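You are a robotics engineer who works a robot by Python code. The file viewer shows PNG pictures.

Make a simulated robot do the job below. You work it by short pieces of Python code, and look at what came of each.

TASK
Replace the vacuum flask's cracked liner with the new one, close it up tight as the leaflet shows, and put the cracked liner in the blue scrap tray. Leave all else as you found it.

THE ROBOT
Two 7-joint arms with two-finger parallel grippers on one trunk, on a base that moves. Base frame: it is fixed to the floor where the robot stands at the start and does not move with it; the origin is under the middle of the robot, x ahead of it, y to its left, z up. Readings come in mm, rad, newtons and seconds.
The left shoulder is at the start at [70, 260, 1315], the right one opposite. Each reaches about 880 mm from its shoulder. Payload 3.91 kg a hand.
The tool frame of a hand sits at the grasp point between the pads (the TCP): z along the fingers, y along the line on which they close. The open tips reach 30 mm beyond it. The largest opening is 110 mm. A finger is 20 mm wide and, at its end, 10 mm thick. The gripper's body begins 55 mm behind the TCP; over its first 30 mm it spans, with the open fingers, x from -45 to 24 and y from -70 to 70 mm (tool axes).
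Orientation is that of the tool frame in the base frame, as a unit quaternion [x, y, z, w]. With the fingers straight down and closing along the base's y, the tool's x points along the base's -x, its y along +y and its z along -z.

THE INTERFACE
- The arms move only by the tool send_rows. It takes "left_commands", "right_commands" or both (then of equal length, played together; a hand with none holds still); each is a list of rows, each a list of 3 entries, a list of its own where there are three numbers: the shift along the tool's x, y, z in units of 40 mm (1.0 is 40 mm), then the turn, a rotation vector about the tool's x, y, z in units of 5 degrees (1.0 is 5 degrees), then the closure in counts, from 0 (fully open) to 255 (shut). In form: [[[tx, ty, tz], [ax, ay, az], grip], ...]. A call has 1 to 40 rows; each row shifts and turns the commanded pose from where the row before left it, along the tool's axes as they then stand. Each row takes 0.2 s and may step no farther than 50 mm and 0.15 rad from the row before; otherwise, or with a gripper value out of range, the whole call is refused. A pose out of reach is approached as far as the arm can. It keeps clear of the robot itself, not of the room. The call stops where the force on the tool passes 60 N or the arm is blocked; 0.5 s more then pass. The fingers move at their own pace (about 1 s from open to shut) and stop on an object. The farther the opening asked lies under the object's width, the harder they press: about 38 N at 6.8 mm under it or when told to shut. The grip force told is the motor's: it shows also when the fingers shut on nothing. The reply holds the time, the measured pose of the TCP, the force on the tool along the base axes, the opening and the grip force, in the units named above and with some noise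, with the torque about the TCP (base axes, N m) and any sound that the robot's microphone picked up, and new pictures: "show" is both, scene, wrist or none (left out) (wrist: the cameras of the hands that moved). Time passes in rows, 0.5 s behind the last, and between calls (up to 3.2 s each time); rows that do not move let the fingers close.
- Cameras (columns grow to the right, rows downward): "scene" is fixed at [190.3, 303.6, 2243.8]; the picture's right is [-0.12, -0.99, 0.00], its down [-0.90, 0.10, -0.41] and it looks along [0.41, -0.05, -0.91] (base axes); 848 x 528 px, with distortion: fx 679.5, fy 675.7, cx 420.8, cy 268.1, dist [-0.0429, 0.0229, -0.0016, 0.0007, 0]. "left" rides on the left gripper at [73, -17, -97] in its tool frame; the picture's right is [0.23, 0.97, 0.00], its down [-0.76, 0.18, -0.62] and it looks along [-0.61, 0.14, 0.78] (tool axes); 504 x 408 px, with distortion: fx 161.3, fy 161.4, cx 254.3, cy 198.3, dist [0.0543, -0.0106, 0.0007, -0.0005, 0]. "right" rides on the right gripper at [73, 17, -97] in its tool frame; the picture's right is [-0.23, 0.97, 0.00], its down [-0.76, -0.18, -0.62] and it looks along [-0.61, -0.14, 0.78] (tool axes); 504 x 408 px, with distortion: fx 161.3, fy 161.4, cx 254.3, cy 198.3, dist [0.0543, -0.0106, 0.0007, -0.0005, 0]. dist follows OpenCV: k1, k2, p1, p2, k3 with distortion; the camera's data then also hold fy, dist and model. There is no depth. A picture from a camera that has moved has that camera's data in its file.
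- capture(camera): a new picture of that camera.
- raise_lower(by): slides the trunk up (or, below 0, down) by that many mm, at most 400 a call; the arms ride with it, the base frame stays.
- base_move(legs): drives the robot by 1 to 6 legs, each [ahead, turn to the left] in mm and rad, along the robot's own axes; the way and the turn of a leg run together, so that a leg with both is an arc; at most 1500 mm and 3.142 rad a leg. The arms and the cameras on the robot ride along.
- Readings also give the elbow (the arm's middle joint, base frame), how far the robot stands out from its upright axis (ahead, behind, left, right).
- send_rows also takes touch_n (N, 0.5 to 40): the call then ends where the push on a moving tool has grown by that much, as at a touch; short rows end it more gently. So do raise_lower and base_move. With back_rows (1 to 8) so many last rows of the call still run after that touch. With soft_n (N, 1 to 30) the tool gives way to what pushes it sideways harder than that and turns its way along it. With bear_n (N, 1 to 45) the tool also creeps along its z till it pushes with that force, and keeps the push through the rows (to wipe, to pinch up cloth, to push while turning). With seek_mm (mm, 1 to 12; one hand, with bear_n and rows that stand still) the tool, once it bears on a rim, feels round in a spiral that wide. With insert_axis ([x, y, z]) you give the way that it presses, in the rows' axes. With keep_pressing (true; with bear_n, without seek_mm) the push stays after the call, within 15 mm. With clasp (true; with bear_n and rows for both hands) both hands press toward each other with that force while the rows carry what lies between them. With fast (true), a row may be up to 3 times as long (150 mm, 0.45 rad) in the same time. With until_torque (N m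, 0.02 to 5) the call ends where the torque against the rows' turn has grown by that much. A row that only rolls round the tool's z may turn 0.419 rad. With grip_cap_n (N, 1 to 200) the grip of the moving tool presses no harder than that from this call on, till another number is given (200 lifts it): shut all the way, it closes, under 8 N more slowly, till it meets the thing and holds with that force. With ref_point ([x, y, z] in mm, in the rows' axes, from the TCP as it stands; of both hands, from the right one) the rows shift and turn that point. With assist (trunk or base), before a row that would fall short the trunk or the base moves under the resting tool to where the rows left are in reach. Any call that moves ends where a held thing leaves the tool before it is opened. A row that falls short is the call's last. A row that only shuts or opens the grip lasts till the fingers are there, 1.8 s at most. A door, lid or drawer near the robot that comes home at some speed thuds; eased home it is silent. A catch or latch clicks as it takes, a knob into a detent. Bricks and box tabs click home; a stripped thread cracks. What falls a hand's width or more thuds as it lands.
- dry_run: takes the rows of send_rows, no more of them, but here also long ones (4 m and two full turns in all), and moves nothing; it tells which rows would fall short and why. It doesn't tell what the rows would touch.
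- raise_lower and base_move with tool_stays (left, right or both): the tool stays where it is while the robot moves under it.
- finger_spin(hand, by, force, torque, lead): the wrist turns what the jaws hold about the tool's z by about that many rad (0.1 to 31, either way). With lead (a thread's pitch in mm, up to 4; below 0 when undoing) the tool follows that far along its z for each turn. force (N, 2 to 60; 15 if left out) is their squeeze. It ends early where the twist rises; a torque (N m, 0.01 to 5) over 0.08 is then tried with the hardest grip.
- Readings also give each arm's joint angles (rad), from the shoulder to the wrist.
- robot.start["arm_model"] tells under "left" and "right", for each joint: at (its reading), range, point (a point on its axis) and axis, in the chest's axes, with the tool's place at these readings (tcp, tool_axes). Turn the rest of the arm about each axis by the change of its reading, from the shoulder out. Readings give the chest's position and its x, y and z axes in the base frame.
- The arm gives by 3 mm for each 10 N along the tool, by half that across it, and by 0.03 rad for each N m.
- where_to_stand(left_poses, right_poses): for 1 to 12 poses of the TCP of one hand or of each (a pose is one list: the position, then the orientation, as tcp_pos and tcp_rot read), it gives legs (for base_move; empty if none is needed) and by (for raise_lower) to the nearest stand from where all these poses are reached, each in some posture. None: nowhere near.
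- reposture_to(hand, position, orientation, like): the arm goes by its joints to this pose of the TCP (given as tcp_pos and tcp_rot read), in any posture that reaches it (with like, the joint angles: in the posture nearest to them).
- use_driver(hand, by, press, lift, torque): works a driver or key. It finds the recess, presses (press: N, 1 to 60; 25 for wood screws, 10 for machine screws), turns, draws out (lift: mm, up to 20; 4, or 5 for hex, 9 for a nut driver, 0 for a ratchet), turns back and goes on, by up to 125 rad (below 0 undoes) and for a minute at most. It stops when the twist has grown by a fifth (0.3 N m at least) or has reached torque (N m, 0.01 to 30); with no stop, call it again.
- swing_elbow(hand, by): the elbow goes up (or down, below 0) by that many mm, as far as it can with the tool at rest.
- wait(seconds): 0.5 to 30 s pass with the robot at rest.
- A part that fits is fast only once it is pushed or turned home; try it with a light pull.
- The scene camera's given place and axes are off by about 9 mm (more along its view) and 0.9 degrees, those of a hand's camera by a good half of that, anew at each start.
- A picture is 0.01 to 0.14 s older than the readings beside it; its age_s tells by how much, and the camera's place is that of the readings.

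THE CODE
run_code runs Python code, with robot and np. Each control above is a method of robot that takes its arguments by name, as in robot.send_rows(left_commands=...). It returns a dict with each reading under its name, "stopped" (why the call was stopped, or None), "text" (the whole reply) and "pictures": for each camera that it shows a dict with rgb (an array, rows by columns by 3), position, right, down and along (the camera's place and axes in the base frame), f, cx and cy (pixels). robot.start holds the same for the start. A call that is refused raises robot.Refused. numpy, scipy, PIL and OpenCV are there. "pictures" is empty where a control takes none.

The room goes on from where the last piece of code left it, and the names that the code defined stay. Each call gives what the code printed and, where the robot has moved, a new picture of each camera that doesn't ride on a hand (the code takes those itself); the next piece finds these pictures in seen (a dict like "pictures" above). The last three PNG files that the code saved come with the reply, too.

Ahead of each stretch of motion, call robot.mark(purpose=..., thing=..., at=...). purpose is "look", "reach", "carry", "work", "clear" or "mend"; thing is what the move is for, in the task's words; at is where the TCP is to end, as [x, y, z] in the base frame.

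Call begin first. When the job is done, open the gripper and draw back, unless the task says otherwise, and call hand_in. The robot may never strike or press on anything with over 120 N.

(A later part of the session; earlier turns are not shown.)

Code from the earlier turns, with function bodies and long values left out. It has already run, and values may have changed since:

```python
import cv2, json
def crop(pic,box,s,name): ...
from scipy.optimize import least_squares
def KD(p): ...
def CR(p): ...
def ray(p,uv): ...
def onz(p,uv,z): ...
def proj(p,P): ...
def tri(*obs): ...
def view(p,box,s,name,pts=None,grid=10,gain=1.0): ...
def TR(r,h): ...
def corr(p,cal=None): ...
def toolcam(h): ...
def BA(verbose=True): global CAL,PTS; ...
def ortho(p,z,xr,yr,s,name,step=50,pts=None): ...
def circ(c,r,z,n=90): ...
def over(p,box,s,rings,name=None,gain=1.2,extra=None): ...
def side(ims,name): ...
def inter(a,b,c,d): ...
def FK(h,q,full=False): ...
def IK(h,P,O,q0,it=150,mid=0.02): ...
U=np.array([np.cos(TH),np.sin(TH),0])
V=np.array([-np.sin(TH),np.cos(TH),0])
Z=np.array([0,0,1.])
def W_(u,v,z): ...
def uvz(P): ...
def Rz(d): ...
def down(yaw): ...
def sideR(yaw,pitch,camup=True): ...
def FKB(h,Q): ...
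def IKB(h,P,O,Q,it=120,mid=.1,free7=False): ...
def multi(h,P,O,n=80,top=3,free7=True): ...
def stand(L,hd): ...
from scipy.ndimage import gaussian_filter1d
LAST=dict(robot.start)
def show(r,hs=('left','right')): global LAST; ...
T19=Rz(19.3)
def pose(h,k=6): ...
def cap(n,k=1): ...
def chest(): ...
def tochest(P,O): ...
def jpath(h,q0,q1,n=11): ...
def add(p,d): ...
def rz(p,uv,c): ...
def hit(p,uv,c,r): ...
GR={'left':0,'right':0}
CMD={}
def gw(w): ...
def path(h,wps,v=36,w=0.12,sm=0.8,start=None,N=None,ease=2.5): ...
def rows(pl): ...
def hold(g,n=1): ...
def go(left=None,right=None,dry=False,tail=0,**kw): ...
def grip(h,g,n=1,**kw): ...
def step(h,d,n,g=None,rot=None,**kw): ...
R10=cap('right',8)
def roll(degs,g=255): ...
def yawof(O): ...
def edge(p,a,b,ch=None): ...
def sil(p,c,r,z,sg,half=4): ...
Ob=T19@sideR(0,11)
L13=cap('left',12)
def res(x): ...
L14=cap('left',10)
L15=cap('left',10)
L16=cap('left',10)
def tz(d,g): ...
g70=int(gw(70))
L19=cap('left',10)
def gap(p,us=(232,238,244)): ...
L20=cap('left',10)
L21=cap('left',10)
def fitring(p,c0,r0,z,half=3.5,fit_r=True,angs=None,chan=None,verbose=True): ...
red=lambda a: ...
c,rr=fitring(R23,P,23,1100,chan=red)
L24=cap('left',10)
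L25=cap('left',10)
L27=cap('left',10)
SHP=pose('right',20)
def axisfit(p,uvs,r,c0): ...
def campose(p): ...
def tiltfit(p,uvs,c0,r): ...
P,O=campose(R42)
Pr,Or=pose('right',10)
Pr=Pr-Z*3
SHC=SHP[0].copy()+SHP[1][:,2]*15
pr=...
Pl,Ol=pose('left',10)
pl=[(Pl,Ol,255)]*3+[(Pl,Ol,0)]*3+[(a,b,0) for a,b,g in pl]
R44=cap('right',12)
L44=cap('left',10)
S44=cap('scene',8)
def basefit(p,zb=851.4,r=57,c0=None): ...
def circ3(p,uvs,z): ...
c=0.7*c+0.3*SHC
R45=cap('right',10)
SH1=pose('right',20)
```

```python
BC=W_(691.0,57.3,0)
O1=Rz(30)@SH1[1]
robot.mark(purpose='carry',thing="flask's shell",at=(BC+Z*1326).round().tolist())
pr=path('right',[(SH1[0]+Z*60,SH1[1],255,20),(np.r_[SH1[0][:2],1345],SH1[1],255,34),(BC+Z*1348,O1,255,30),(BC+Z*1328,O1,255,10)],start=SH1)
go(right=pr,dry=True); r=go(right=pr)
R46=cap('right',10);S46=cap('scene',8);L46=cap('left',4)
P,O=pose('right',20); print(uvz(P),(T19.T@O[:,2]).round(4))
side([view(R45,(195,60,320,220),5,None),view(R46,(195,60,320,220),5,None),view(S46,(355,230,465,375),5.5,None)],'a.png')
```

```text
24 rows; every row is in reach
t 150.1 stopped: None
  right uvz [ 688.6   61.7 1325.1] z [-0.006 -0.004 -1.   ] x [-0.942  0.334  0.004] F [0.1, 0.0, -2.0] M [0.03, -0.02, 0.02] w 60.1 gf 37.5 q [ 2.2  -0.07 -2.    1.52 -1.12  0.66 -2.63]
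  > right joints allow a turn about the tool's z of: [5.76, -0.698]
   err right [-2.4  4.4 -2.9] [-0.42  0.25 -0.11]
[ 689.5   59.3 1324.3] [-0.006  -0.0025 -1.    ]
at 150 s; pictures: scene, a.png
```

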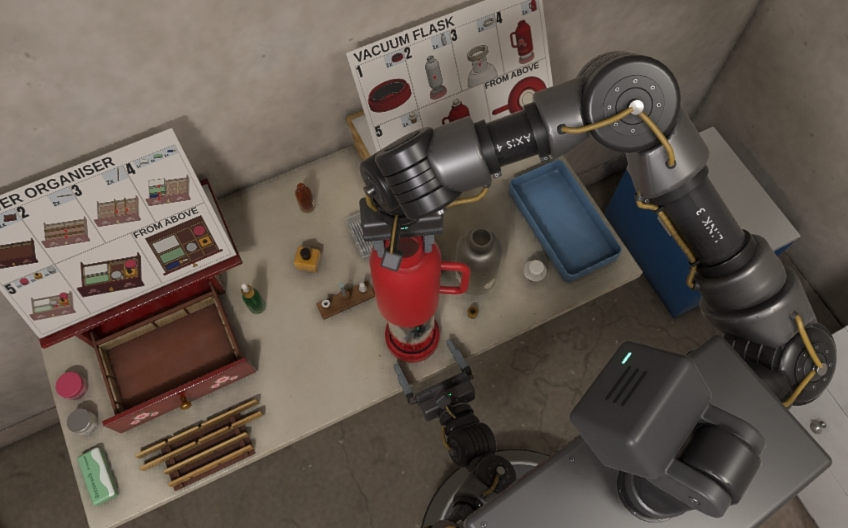

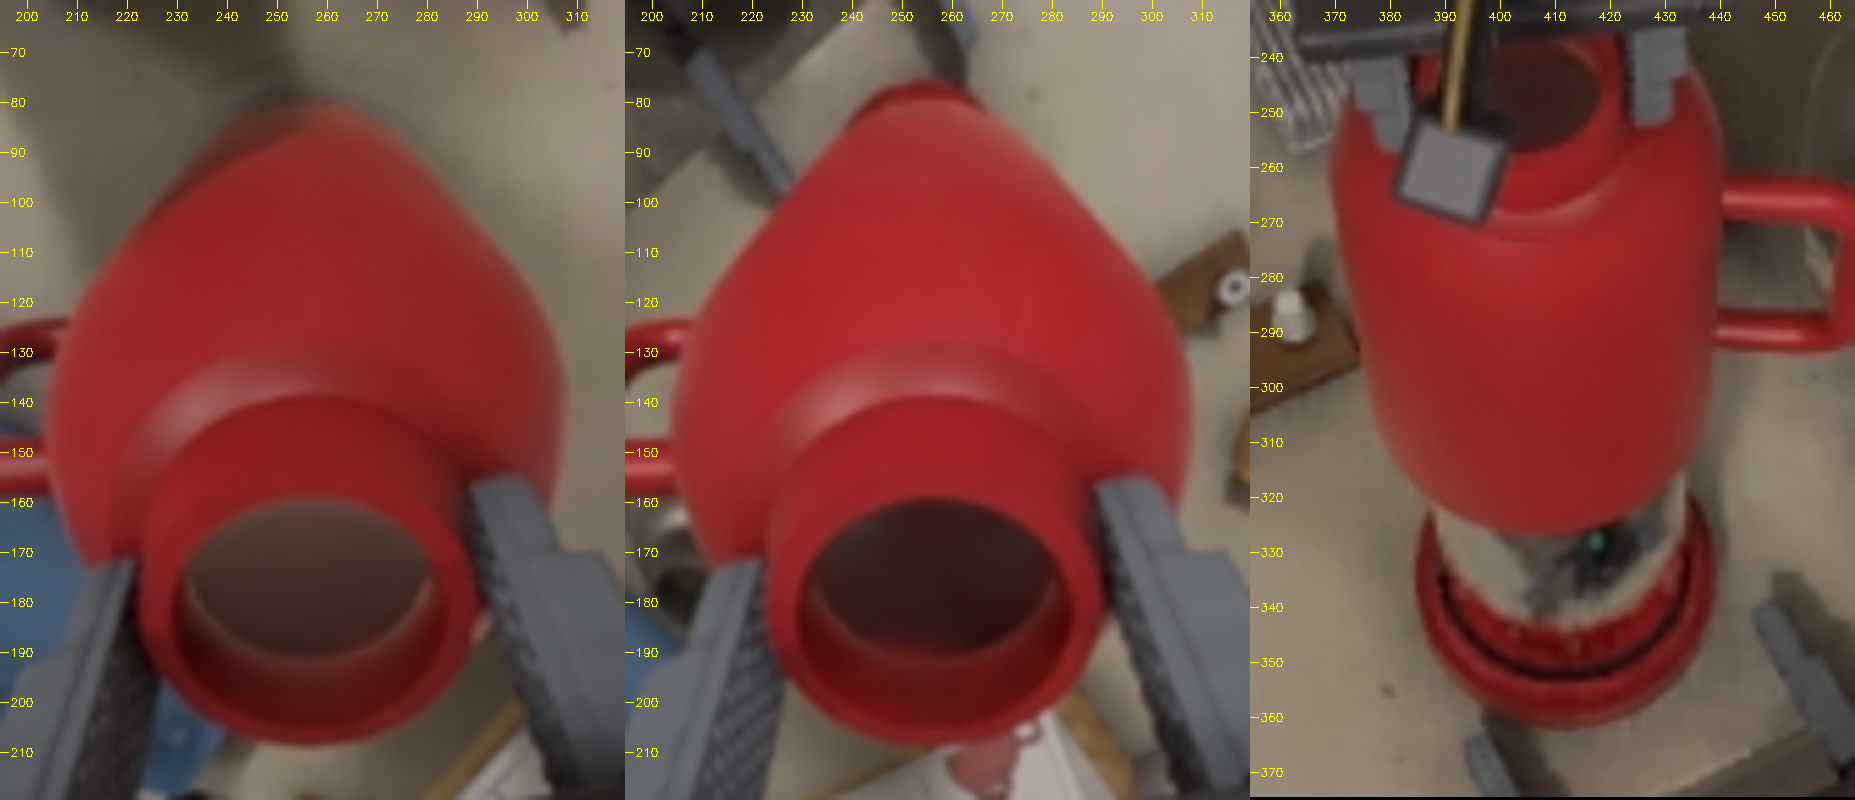

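```python
rp=dict(rgb=np.repeat(red(S46['rgb'].astype(float))[...,None],3,2))
pts=[edge(rp,a,b) for a,b in(((378,320),(384,314)),((385,326),(389,318)),((395,330),(397,321)),((405,331),(405,322)),((415,330),(414,321)),((425,327),(422,319)))]
X=np.array([onz(corr(S46),uv,1093.5)[:2] for uv in pts]); o=least_squares(lambda x:np.linalg.norm(X-x,axis=1)-56,BC[:2]); print('shell rim',uvz(np.r_[o.x,0]),o.fun.round(1))
print('liner ring',circ3(S44,[(392.5,301),(426.7,301),(398,312.5),(421,312.5)],1069))
assert np.linalg.norm(o.x-BC[:2])<6
CMD.pop('right',None)
robot.mark(purpose='carry',thing="flask's shell",at=(BC+Z*1114).round().tolist())
r=go(right=path('right',[(BC+Z*1305,O1,255,8),(BC+Z*1250,O1,255,12),(BC+Z*1150,O1,255,20),(BC+Z*1122,O1,255,10)],start=(P,O)))
L47=cap('left',12); R47=cap('right',8)
P,O=pose('right',20); print(uvz(P),(T19.T@O[:,2]).round(4))
side([view(L47,(170,80,350,210),6,None,gain=1.2),view(R47,(210,130,310,220),6,None,gain=1.6)],'a.png')
```

```text
shell rim [688.4  61.3   0. ] [ 0.4 -0.4  0.1 -0.2  0.2  0.1]
[ 690.3   56.9 1069. ] 31.4 [ 0. -0. -0.  0.]
liner ring [632.68795007 281.90039612   0.        ]
t 153.7 stopped: None
  right uvz [ 692.3   59.3 1123.3] z [-0.002  0.007 -1.   ] x [-0.943  0.332  0.004] F [0.1, 0.0, -2.4] M [-0.02, -0.05, -0.01] w 60.1 gf 38.1 q [ 1.83 -0.1  -2.15  1.53 -0.96  0.28 -2.58]
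  > right joints allow a turn about the tool's z of: [5.76, -0.524]
   err right [1.3 2.  1.3] [0.23 0.02 0.  ]
[ 694.1   58.1 1124. ] [-0.0011  0.0034 -1.    ]
at 154 s; pictures: scene, a.png
```

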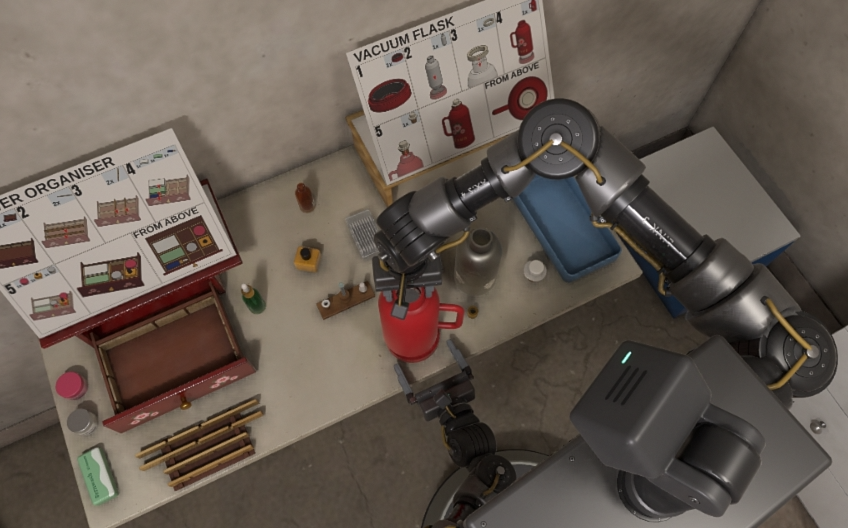

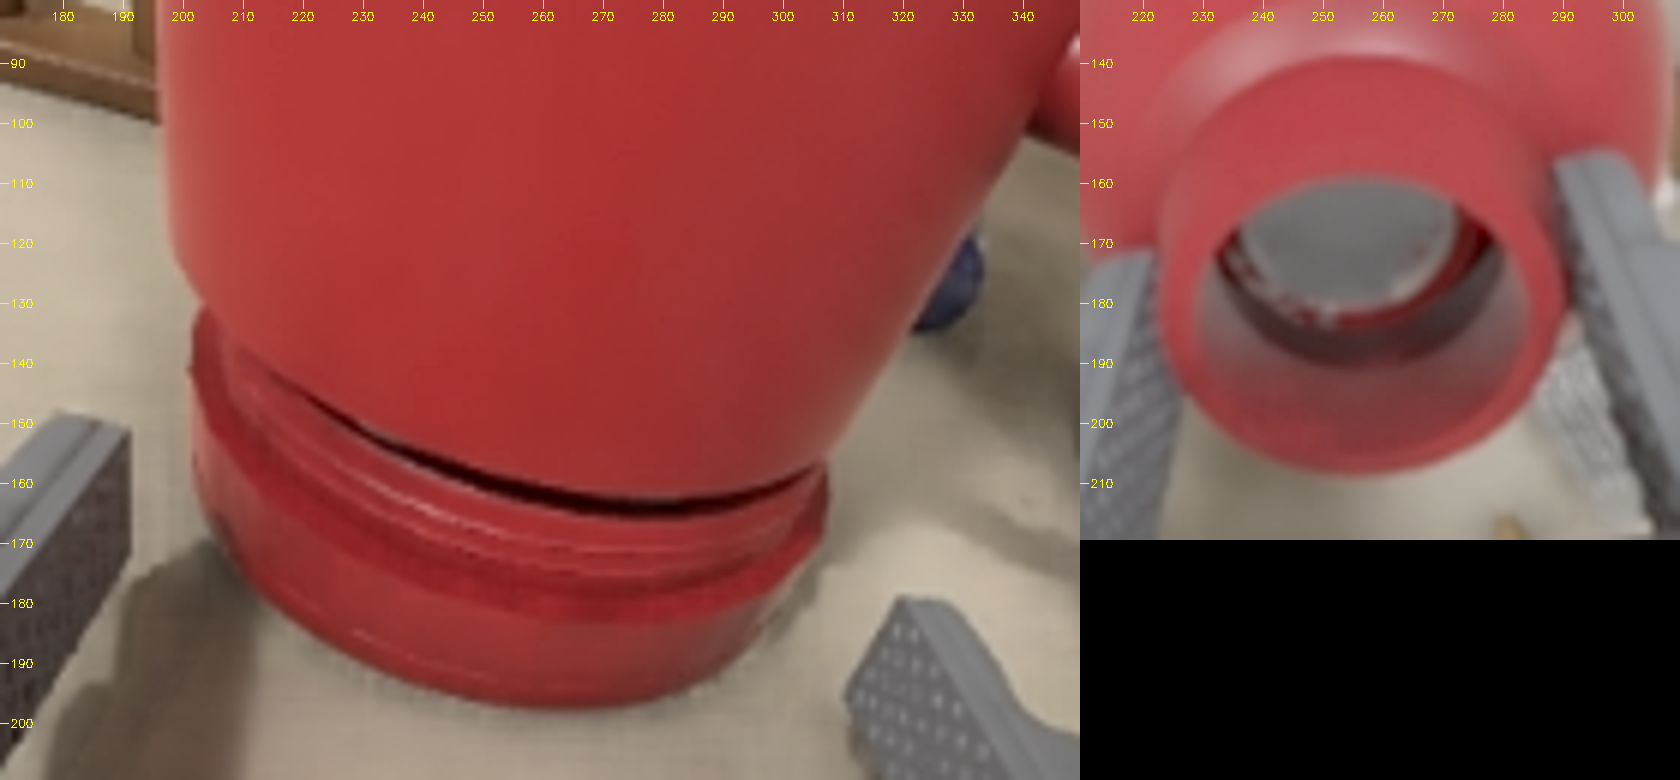

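```python
def redp(p):
    q=dict(p); a=p['rgb'].astype(float); q['rgb']=np.repeat((255*(a[...,0]-a[...,1])/a.sum(2))[...,None],3,2); return q
def silfit(p,c,r,zs,sgs=(1,-1),half=5,fixr=None):
    q=redp(p); uv=[sil(q,c,r,z,sg,half) for sg,zz in zip(sgs,zs) for z in zz]
    if fixr: o=least_squares(lambda x:[rz(p,a,x)[0]-fixr for a in uv],c[:2],loss='soft_l1',f_scale=.3); return uvz(np.r_[o.x,0]),o.fun.round(1)
    return np.round([rz(p,a,c[:2])[0] for a in uv],1)
c=W_(692,59,0)
for n,p in(('L47',L47),('L25',L25),('L21',L21),('L27',L27)):
    zs=(900,908,916) if p is not L27 else (920,926,932)
    print(n,'shell',silfit(p,c,56.3,[zs,zs],fixr=56.3),'base',basefit(p), silfit(p,c,57,[(860,865),(860,865)],half=3))
q=corr(L47)
def rimfit(uvs,z,r):
    X=np.array([onz(q,uv,z)[:2] for uv in uvs]); o=least_squares(lambda x:np.linalg.norm(X-x,axis=1)-r,c[:2]); return uvz(np.r_[o.x,z]),o.fun.round(1)
sh=[(201,126.5),(208,135),(222,145.3),(240,154.5),(260,160.7),(280,162.7),(295,161),(305,157)]
for z in(889,891,893,895): print(rimfit(sh,z,56.3))
bt=[(202,144),(208,157),(222,168.3),(240,177),(265,182.7),(280,183.3),(295,179.3),(304,172)]
for z in(869,871,873): print(rimfit(bt,z,57.3))
```

```text
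L47 shell (array([693.1,  61.4,   0. ]), array([ 0.5, -0.2, -0.1, -1. ,  0.2,  0.1])) base (array([692.7,  58.8,   0. ]), np.float64(0.2)) [54.8 55.7 55.1 56.1]
L25 shell (array([690.7,  58.1,   0. ]), array([-0.2, -0.1,  0.3,  0.1,  0.2, -3.4])) base (array([691.2,  57.7,   0. ]), np.float64(0.15)) [55.8 56.  56.3 55. ]
L21 shell (array([695.7,  58.4,   0. ]), array([-0.1, -0.3,  1.6, -0.2,  0. ,  0.1])) base (array([692.8,  60.7,   0. ]), np.float64(0.18)) [57.6 58.2 55.4 55.4]
L27 shell (array([692.6,  57.5,   0. ]), array([-0.1,  3.6, -0.4, -0.1, -0. ,  0.1])) base (array([694.3,  57.4,   0. ]), np.float64(0.11)) [58.2 55.5 55.5 57.5]
(array([697.8,  61.1, 889. ]), array([ 1.3,  0.3, -0.8, -0.7, -0.2,  0. ,  0.4,  0.7]))
(array([695.3,  61.3, 891. ]), array([ 0.8,  0.1, -0.7, -0.4,  0.1,  0.2,  0.2,  0.2]))
(array([692.8,  61.5, 893. ]), array([ 0.3, -0. , -0.5, -0.1,  0.4,  0.3,  0.1, -0.3]))
(array([690.3,  61.8, 895. ]), array([-0.1, -0.2, -0.4,  0.1,  0.6,  0.4, -0.1, -0.7]))
(array([694.9,  58.4, 869. ]), array([ 0.7,  1. , -0.2, -0.9, -0.9,  0.2,  0.6,  0.8]))
(array([693.1,  58.6, 871. ]), array([ 0.1,  0.8, -0.1, -0.6, -0.6,  0.3,  0.5,  0.2]))
(array([691.3,  58.9, 873. ]), array([-0.4,  0.6,  0. , -0.3, -0.4,  0.4,  0.3, -0.4]))
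at 154 s; pictures: none, as the robot has not moved
```

```python
ds=[-V*1.3-Z*1.5,-V*1.3-Z*1.5,-Z*2,-Z*2]+[-Z*1.5]*8
r=show(robot.send_rows(right_commands=[[(O.T@d/40).tolist(),[0,0,0],255] for d in ds],touch_n=6),['right']); CMD.pop('right',None)
P,O=pose('right',20); print(uvz(P),(T19.T@O[:,2]).round(4))
L48=cap('left',12); R48=cap('right',8)
print(silfit(L48,c,56.3,[(890,900,910)]*2,fixr=56.3),basefit(L48))
side([view(L48,(170,80,350,210),6,None,gain=1.2),view(R48,(210,130,310,220),6,None,gain=1.6)],'a.png')
```

```text
t 156.4 stopped: stopped in row 11 (right hand): the force on the tool changed by as much as was asked; the commanded pose now lies on the row's line, as far along as the tool got
  right uvz [ 692.6   57.3 1110.7] z [-0.004  0.001 -1.   ] x [-0.943  0.332  0.004] F [-0.3, 0.7, -1.2] M [-0.07, 0.0, -0.01] w 59.8 gf 37.6 q [ 1.81 -0.11 -2.17  1.52 -0.96  0.27 -2.59]
  > right joints allow a turn about the tool's z of: [5.76, -0.524]
  > stopped in row 11 (right hand): the force on the tool changed by as much as was asked; the commanded pose now lies on the row's line, as far along as the tool got
[ 691.8   56.8 1111.5] [-4.1e-03  1.0e-04 -1.0e+00]
(array([693.5,  59.2,   0. ]), array([ 0.1,  0.1, -0.6, -0.1, -0.1,  0.3])) (array([693.1,  59.3,   0. ]), np.float64(0.22))
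at 156 s; pictures: scene, a.png
```

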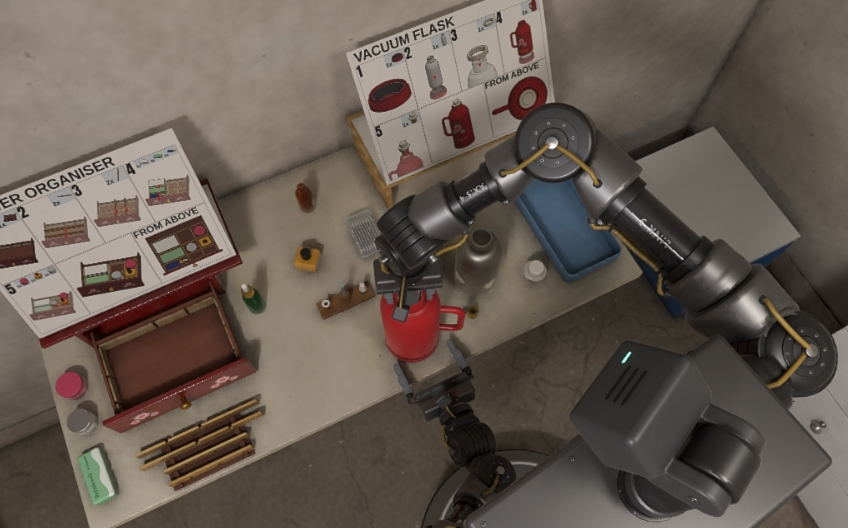

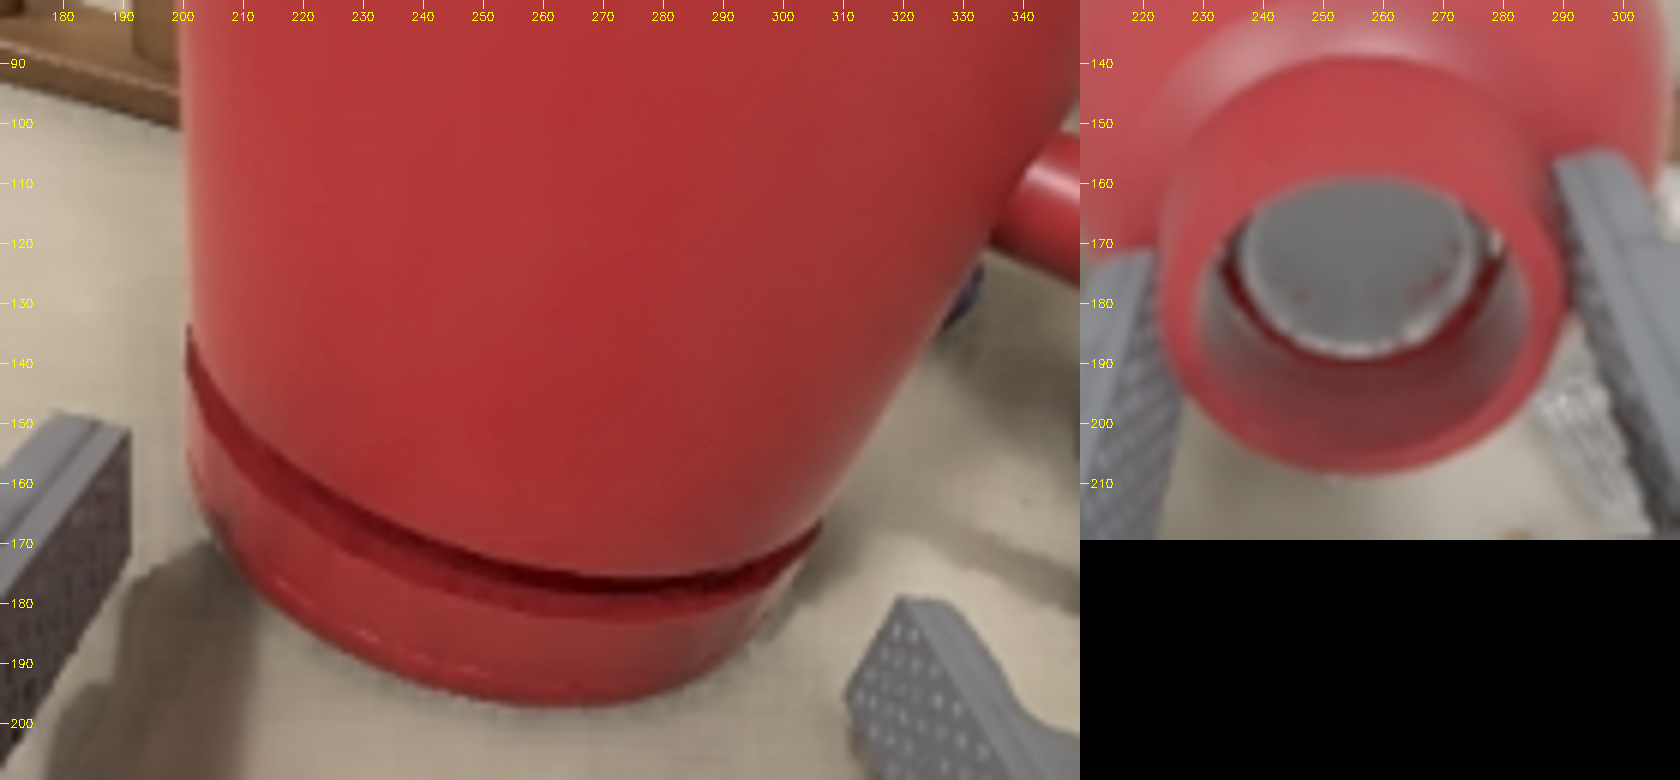

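```python
def gapmm(p):
    q=corr(p); cb=basefit(p)[0]; c=W_(cb[0],cb[1],0); d0=q['position'][:2]-c[:2]; a0=np.arctan2(d0[1],d0[0]); out=[]
    lum=p['rgb'].astype(np.float32).sum(2)
    zs=np.arange(862,892,.1); prof=[]
    for a in a0+np.radians(np.arange(-25,26,2.5)):
        uv=proj(q,np.c_[np.tile(c[:2]+56.6*np.array([np.cos(a),np.sin(a)]),(len(zs),1)),zs]).astype(np.float32)
        prof.append(cv2.remap(lum,uv[None,:,0],uv[None,:,1],cv2.INTER_CUBIC)[0])
    f=np.mean(prof,0); g=np.gradient(gaussian_filter1d(f,3)); i=np.argmax(g)
    return round(float(zs[i]),1)
print([gapmm(p) for p in(L13,L14,L15,L16,L19,L20,L21,L24,L25,L48)])
robot.mark(purpose='work',thing="flask's shell (screw on)",at=(BC+Z*1108).round().tolist())
r=show(robot.send_rows(right_commands=hold(255,3)+roll([-4,-8,-12,-15,-15,-15,-15,-15,-15,-10,-6]),bear_n=13,keep_pressing=True,until_torque=0.6),['right'])
P,O=pose('right',20); print(uvz(P),yawof(O))
L49=cap('left',12); print(gapmm(L49),basefit(L49))
side([view(L48,(190,130,320,210),6,None,gain=1.2),view(L49,(190,130,320,210),6,None,gain=1.2)],'a.png')
```

```text
[872.3, 872.3, 872.3, 874.8, 876.1, 876.9, 878.1, 879.2, 880.1, 879.7]
t 159.6 stopped: None
  right uvz [ 692.5   56.1 1109.6] z [ 0.008  0.005 -1.   ] x [0.855 0.519 0.009] F [-0.9, -0.7, 11.4] M [-0.06, 0.04, 0.09] w 59.8 gf 37.1 q [ 1.6  -0.02 -1.81  1.44 -1.33  0.05 -0.5 ]
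  > right joints allow a turn about the tool's z of: [3.491, -2.793]
[ 691.6   55.1 1109.9] -129.53080688426098
878.6 (array([694.8,  56.5,   0. ]), np.float64(0.16))
at 160 s; pictures: scene, a.png
```

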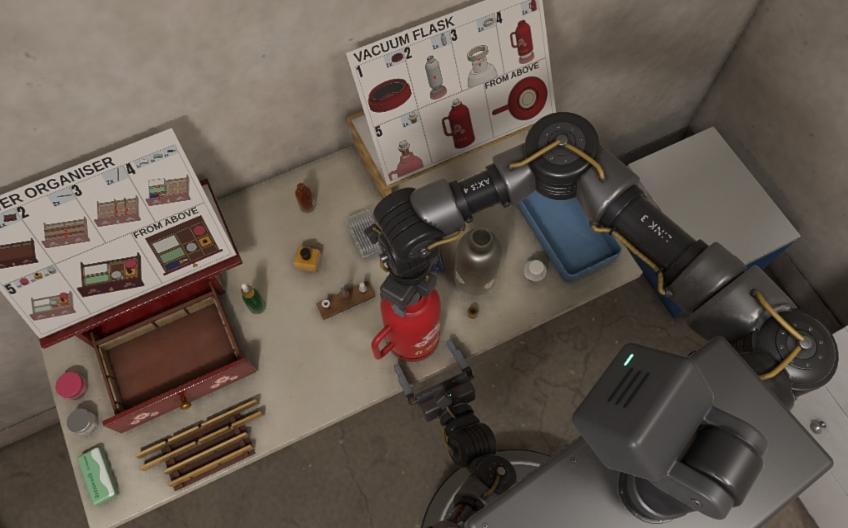

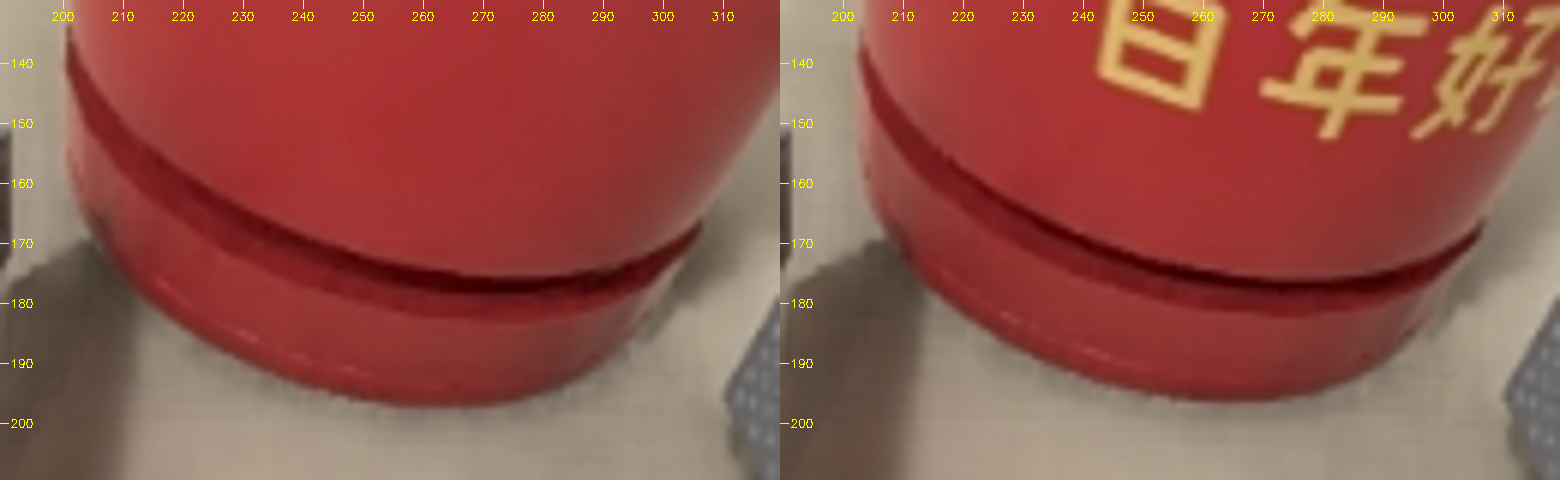

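```python
r=show(robot.send_rows(right_commands=roll([-6,-12,-18,-20,-20,-20,-20,-20,-20,-14,-9,-5]),bear_n=13,keep_pressing=True,until_torque=0.6),['right'])
P,O=pose('right',20); print(uvz(P),yawof(O))
L50=cap('left',12); print(gapmm(L50),basefit(L50))
assert not r['stopped']
rs=[tz(-2,255),tz(-2,255),tz(0,g70),tz(-1.5,g70)]+roll([10,18]+[23.3]*11+[18,10],g70)
r=show(robot.send_rows(right_commands=rs),['right']); GR['right']=g70
P,O=pose('right',20); print(uvz(P),yawof(O))
R51=cap('right',12);L51=cap('left',12); print(gapmm(L51),basefit(L51))
view(R51,(205,130,310,220),9,'a.png',gain=1.4)
```

```text
t 162.4 stopped: None
  right uvz [ 693.7   58.1 1108.4] z [ 0.01   0.001 -1.   ] x [-0.893 -0.45  -0.009] F [2.1, 0.5, 8.4] M [-0.1, -0.15, 0.1] w 59.8 gf 37.3 q [ 1.5  -0.02 -1.64  1.4  -1.49 -0.07  2.66]
  > right joints allow a turn about the tool's z of: [0.349, -6.109]
[ 693.8   55.9 1107.2] 46.14708515272961
876.7 (array([695. ,  57.4,   0. ]), np.float64(0.18))
t 166.8 stopped: None
  right uvz [ 693.1   57.1 1108.7] z [ 0.  0. -1.] x [-0.936  0.353  0.   ] F [-0.4, 0.1, 0.2] M [0.0, -0.02, 0.01] w 70.0 gf 0.1 q [ 1.85 -0.14 -2.26  1.54 -0.84  0.3  -2.52]
  > right joints allow a turn about the tool's z of: [5.76, -0.698]
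[ 693.2   54.2 1107.6] -1.3455654238195818
876.8 (array([695.1,  57.4,   0. ]), np.float64(0.17))
at 167 s; pictures: scene, a.png
```

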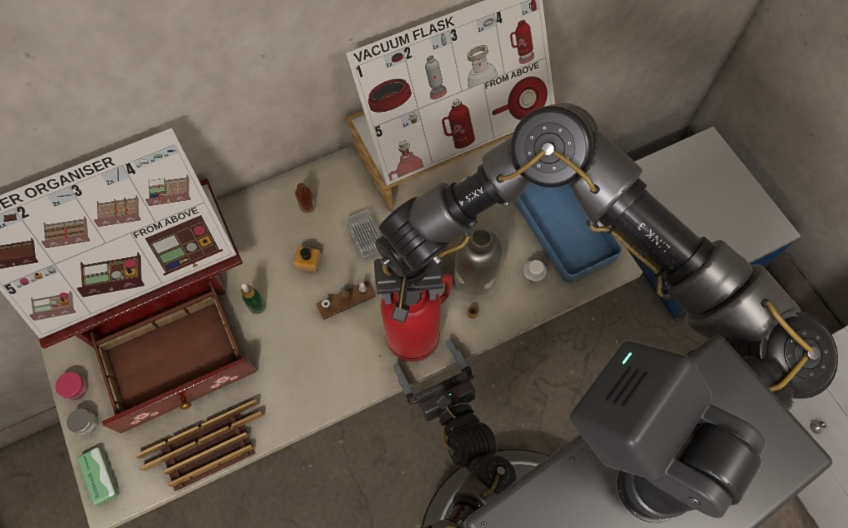

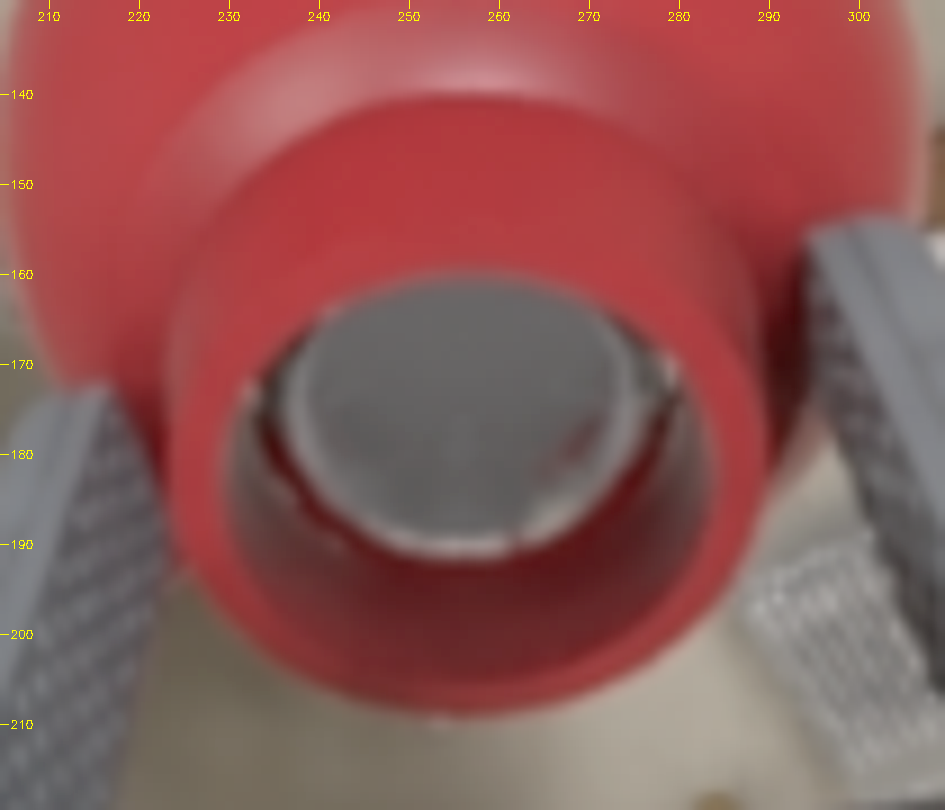

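```python
r=show(robot.send_rows(right_commands=[tz(1.5,g70),tz(0,255)]),['right']); GR['right']=255
r=show(robot.send_rows(right_commands=hold(255,2)+roll([-6,-12,-18]+[-20]*12+[-16,-11,-7,-4]),bear_n=16,keep_pressing=True,until_torque=0.5),['right'])
P,O=pose('right',20); print(uvz(P),yawof(O))
L52=cap('left',16); print(gapmm(L52),basefit(L52)); print('ref',basefit(L14),uvz(campose(L14)[0]),'now',uvz(campose(L52)[0]))
view(L52,(170,110,340,215),7,'a.png',gain=1.2)
```

```text
t 168.0 stopped: None
  right uvz [ 693.1   56.5 1106.6] z [-0.002  0.001 -1.   ] x [-0.935  0.355  0.002] F [-0.4, -0.5, -0.3] M [0.0, 0.09, 0.01] w 59.9 gf 37.5 q [ 1.85 -0.14 -2.26  1.54 -0.84  0.3  -2.51]
  > right joints allow a turn about the tool's z of: [5.76, -0.698]
t 172.8 stopped: None
  right uvz [ 691.3   56.8 1103.2] z [ 0.004  0.004 -1.   ] x [-0.905 -0.424 -0.005] F [1.3, -0.8, 16.2] M [-0.08, 0.1, 0.08] w 59.9 gf 36.6 q [ 1.48 -0.02 -1.64  1.38 -1.49 -0.08  2.68]
  > right joints allow a turn about the tool's z of: [0.175, -6.109]
[ 693.3   55.9 1102.6] 44.32967073142833
872.9 (array([695. ,  56.8,   0. ]), np.float64(0.17))
ref (array([692.1,  58.7,   0. ]), np.float64(0.18)) [643.8  59.4 868.3] now [612.   58.  879.8]
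at 173 s; pictures: scene, a.png
```

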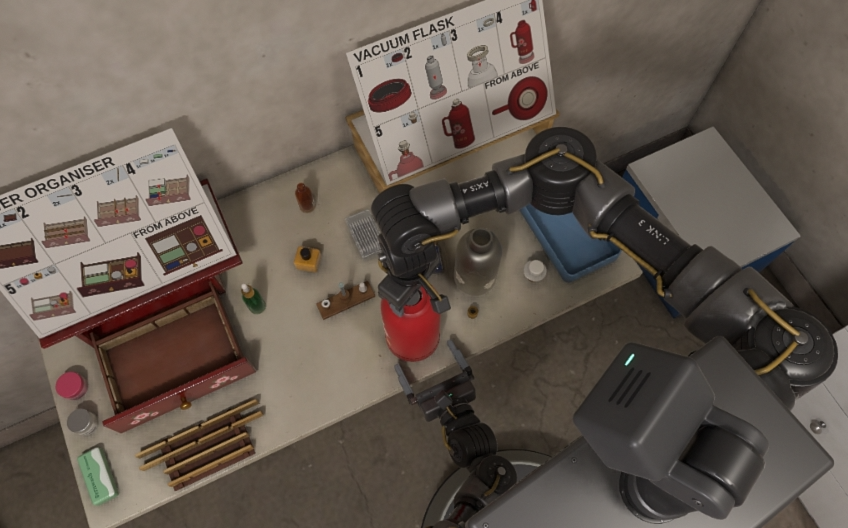

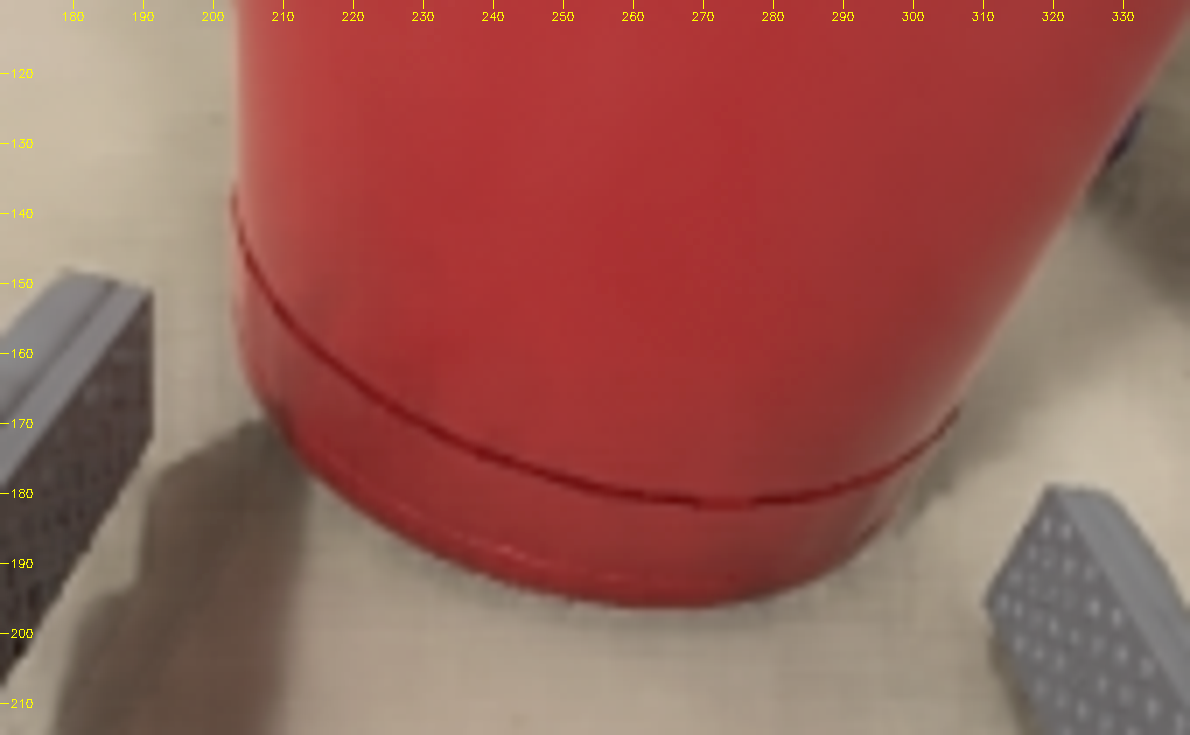

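```python
rs=[tz(-2.7,255),tz(-2.7,255),tz(0,g70),tz(-2,g70)]+roll([10,18]+[23.4]*11+[18,10],g70)+[tz(2,g70)]
Pl,Ol=campose(L52)
pl=path('left',[(W_(622,57.4,869),Ob,0,4),(W_(636,57.4,868.5),Ob,0,4)],start=(Pl,Ol))
lr=rows(pl); lr=hold(0,len(rs)-len(lr))+lr
r=show(robot.send_rows(right_commands=rs,left_commands=lr)); CMD.clear()
grip('right',255)
r=show(robot.send_rows(right_commands=hold(255,5),bear_n=36,keep_pressing=True),['right'])
L53=cap('left',12); print(basefit(L53),uvz(campose(L53)[0]))
view(L53,(150,90,360,240),6,'a.png',gain=1.2)
```

```text
t 177.2 stopped: None
  left uvz [638.2  56.3 866.7] z [ 0.981 -0.004 -0.193] x [ 0.193 -0.006  0.981] F [0.3, -0.1, 0.2] M [0.01, 0.03, 0.0] w 109.8 gf 0.0 q [ 0.1  -0.01 -1.24  1.04  1.01 -0.03 -2.68]
  right uvz [ 691.4   57.  1101.3] z [ 0.001  0.002 -1.   ] x [-0.932  0.362  0.   ] F [0.4, -0.6, 0.5] M [0.03, 0.02, 0.02] w 69.8 gf 0.1 q [ 1.83 -0.14 -2.26  1.53 -0.85  0.28 -2.51]
  > left joints allow a turn about the tool's z of: [1.047, -1.92]
  > right joints allow a turn about the tool's z of: [5.76, -0.698]
t 178.3 stopped: None
  right uvz [ 691.8   57.2 1103.3] z [ 0.002 -0.001 -1.   ] x [-0.931  0.366 -0.002] F [0.1, -0.6, 5.8] M [-0.04, 0.03, -0.01] w 60.7 gf 37.6 q [ 1.84 -0.14 -2.26  1.53 -0.86  0.29 -2.51]
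  > right joints allow a turn about the tool's z of: [5.76, -0.698]
t 179.5 stopped: None
  right uvz [ 691.5   57.4 1103.2] z [ 0.008 -0.003 -1.   ] x [-0.931  0.364 -0.008] F [1.2, -2.8, 35.6] M [-0.26, -0.04, 0.06] w 60.7 gf 37.6 q [ 1.83 -0.15 -2.26  1.52 -0.86  0.29 -2.51]
  > right joints allow a turn about the tool's z of: [5.76, -0.524]
(array([693.8,  56.3,   0. ]), np.float64(0.14)) [633.1  56.4 869.5]
at 180 s; pictures: scene, a.png
```

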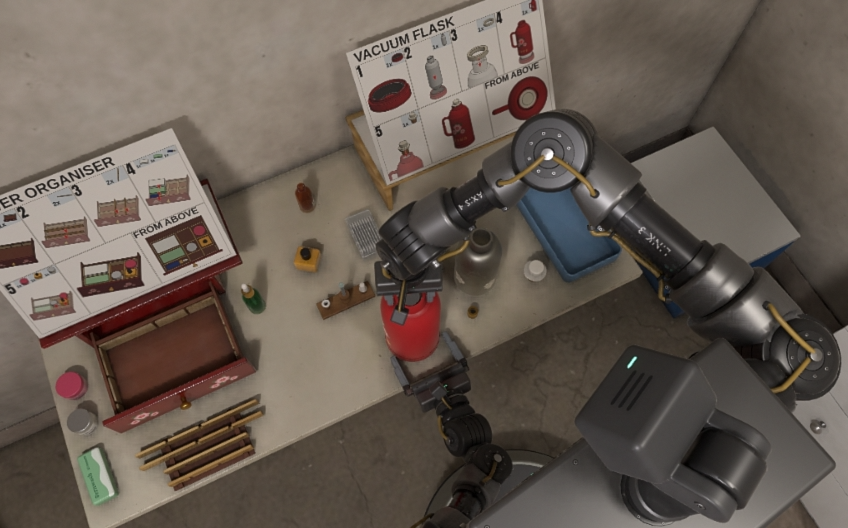

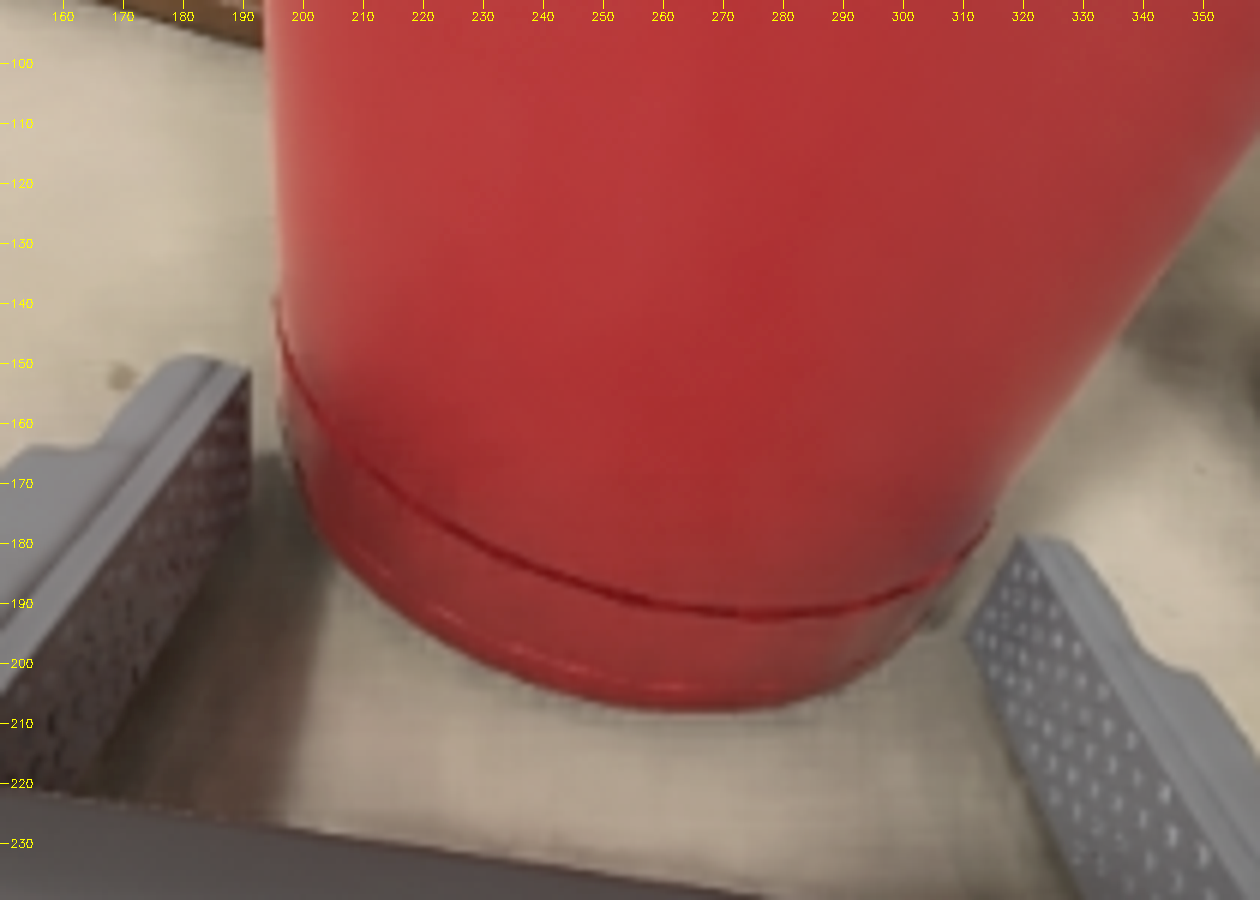

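```python
robot.mark(purpose='work',thing="flask's shell (tighten), base held",at=[633,283,1102])
Pl,Ol=campose(L53)
ds=[U*2.5-Z*.5,U*3-Z*.5,U*2.5]+[U*1.5]*6
r=show(robot.send_rows(left_commands=[[(Ol.T@d/40).tolist(),[0,0,0],0] for d in ds],touch_n=6))
grip('left',255,grip_cap_n=200); show(LAST,['right'])
Y0=yawof(pose('right',10)[1])
r=show(robot.send_rows(right_commands=roll([-4,-8,-10,-10,-10,-8,-6]+[-4]*18),bear_n=36,keep_pressing=True,until_torque=0.7))
P,O=pose('right',20); print(uvz(P),yawof(O)-Y0)
L54=cap('left',12); print(gapmm(L54),basefit(L54))
side([view(L14,(170,130,340,225),4.5,None,gain=1.3),view(L54,(170,130,340,225),4.5,None,gain=1.3)],'a.png')
```

```text
t 181.8 stopped: stopped in row 9 (left hand): the force on the tool changed by as much as was asked; the commanded pose now lies on the row's line, as far along as the tool got
  left uvz [646.4  56.5 866.8] z [ 0.981  0.006 -0.193] x [0.193 0.002 0.981] F [-2.3, 2.0, -1.2] M [0.02, 0.02, 0.01] w 110.2 gf 0.4 q [ 0.12 -0.04 -1.22  1.    1.   -0.03 -2.66]
  right uvz [ 691.5   57.5 1103.2] z [ 0.009 -0.003 -1.   ] x [-0.931  0.364 -0.01 ] F [1.7, -3.0, 36.3] M [-0.25, -0.07, 0.04] w 60.7 gf 38.4 q [ 1.83 -0.15 -2.26  1.52 -0.86  0.29 -2.51]
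  > left joints allow a turn about the tool's z of: [1.047, -1.745]
  > stopped in row 9 (left hand): the force on the tool changed by as much as was asked; the commanded pose now lies on the row's line, as far along as the tool got
t 182.7 stopped: None
  left uvz [642.3  56.3 865.4] z [ 0.981  0.003 -0.195] x [ 0.195 -0.002  0.981] F [-7.7, -1.0, -0.4] M [0.04, 0.05, 0.07] w 104.2 gf 37.4 q [ 0.12 -0.03 -1.23  1.    1.   -0.03 -2.66]
  > left joints allow a turn about the tool's z of: [1.047, -1.745]
t 182.7 stopped: None
  right uvz [ 693.8   57.1 1102.9] z [ 0.018 -0.004 -1.   ] x [-0.928  0.372 -0.018] F [5.4, -0.9, 36.4] M [-0.27, -0.21, 0.02] w 60.7 gf 37.7 q [ 1.83 -0.15 -2.26  1.51 -0.86  0.28 -2.51]
  > left joints allow a turn about the tool's z of: [1.047, -1.745]
t 187.7 stopped: stopped in row 18 (right hand): the torque grew by the amount asked; the commanded pose is now the measured one
  left uvz [645.2  56.5 867. ] z [ 0.982 -0.002 -0.191] x [ 0.191 -0.004  0.982] F [-2.0, 0.7, 2.0] M [0.08, -0.01, 0.12] w 103.4 gf 35.5 q [ 0.12 -0.02 -1.23  1.02  1.   -0.03 -2.67]
  right uvz [ 697.5   57.2 1102.3] z [ 0.006  0.007 -1.   ] x [0.449 0.893 0.009] F [1.6, -2.6, 3.3] M [-0.08, 0.13, 0.06] w 60.7 gf 37.7 q [ 1.67 -0.05 -1.96  1.46 -1.18  0.14 -1.02]
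  > right joints allow a turn about the tool's z of: [4.014, -2.269]
  > stopped in row 18 (right hand): the torque grew by the amount asked; the commanded pose is now the measured one
[ 696.6   55.4 1102.3] -94.8633241605739
874.9 (array([696.7,  56.8,   0. ]), np.float64(2.17))
at 188 s; pictures: scene, a.png
```

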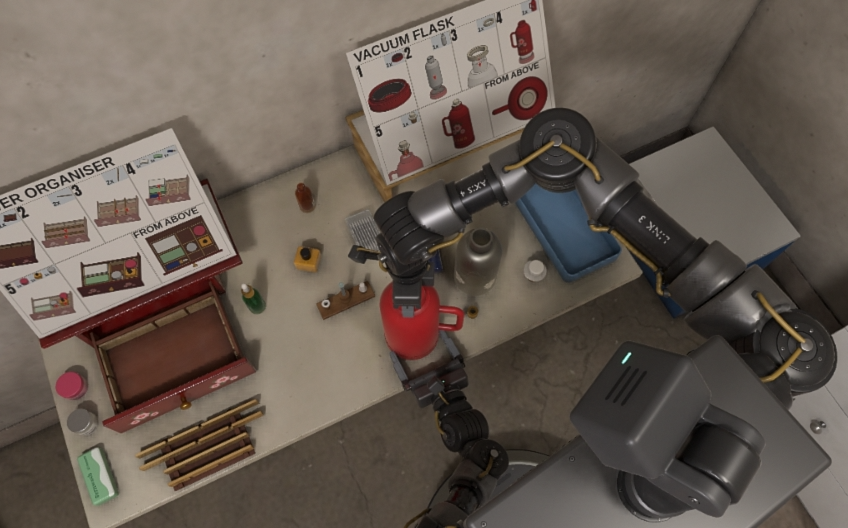

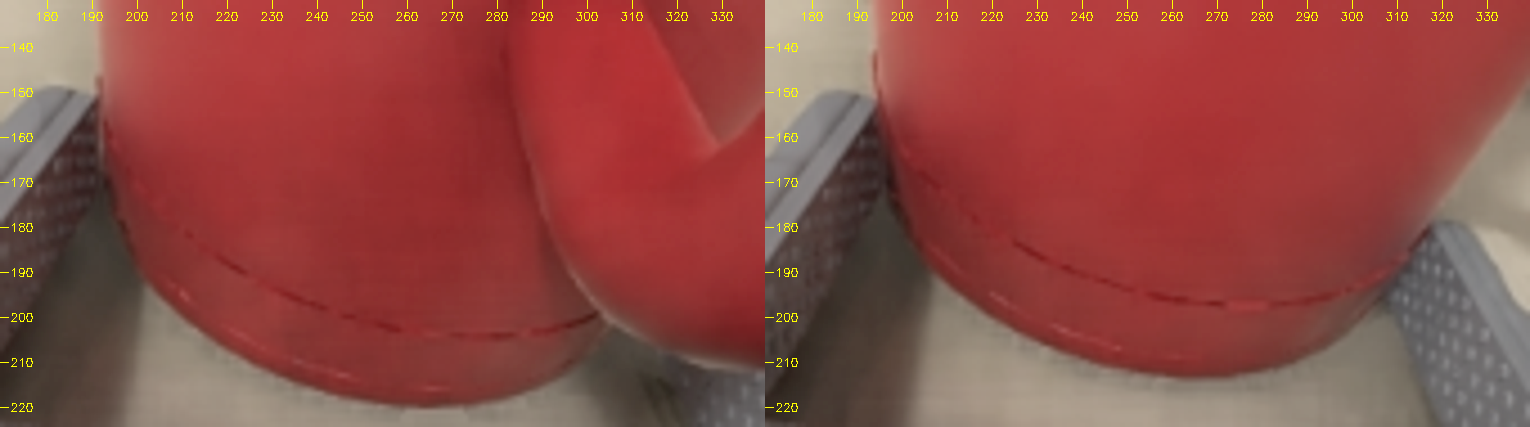

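```python
Y1=yawof(O)
r=show(robot.send_rows(right_commands=hold(255,5)+roll([-.6]*5)+hold(255,2),bear_n=36,keep_pressing=True,until_torque=1.25))
P,O=pose('right',20); print(uvz(P),yawof(O)-Y1)
L55=cap('left',12)
side([view(L54,(170,130,340,225),4.5,None,gain=1.3),view(L55,(170,130,340,225),4.5,None,gain=1.3)],'a.png')
```

```text
t 191.0 stopped: None
  left uvz [642.7  55.8 865.7] z [ 0.981 -0.011 -0.192] x [ 0.192 -0.005  0.981] F [-2.4, 3.8, -0.3] M [-0.12, -0.02, -0.2] w 102.9 gf 33.2 q [ 0.12 -0.02 -1.23  1.02  0.99 -0.03 -2.66]
  right uvz [ 697.1   57.1 1102. ] z [ 0.008  0.014 -1.   ] x [0.477 0.879 0.016] F [3.1, -4.4, 33.7] M [-0.19, 0.06, 0.51] w 60.7 gf 37.9 q [ 1.66 -0.05 -1.96  1.44 -1.18  0.13 -1.  ]
  > right joints allow a turn about the tool's z of: [4.014, -2.269]
[ 696.2   56.1 1101.1] -1.864769135201783
at 191 s; pictures: scene, a.png
```

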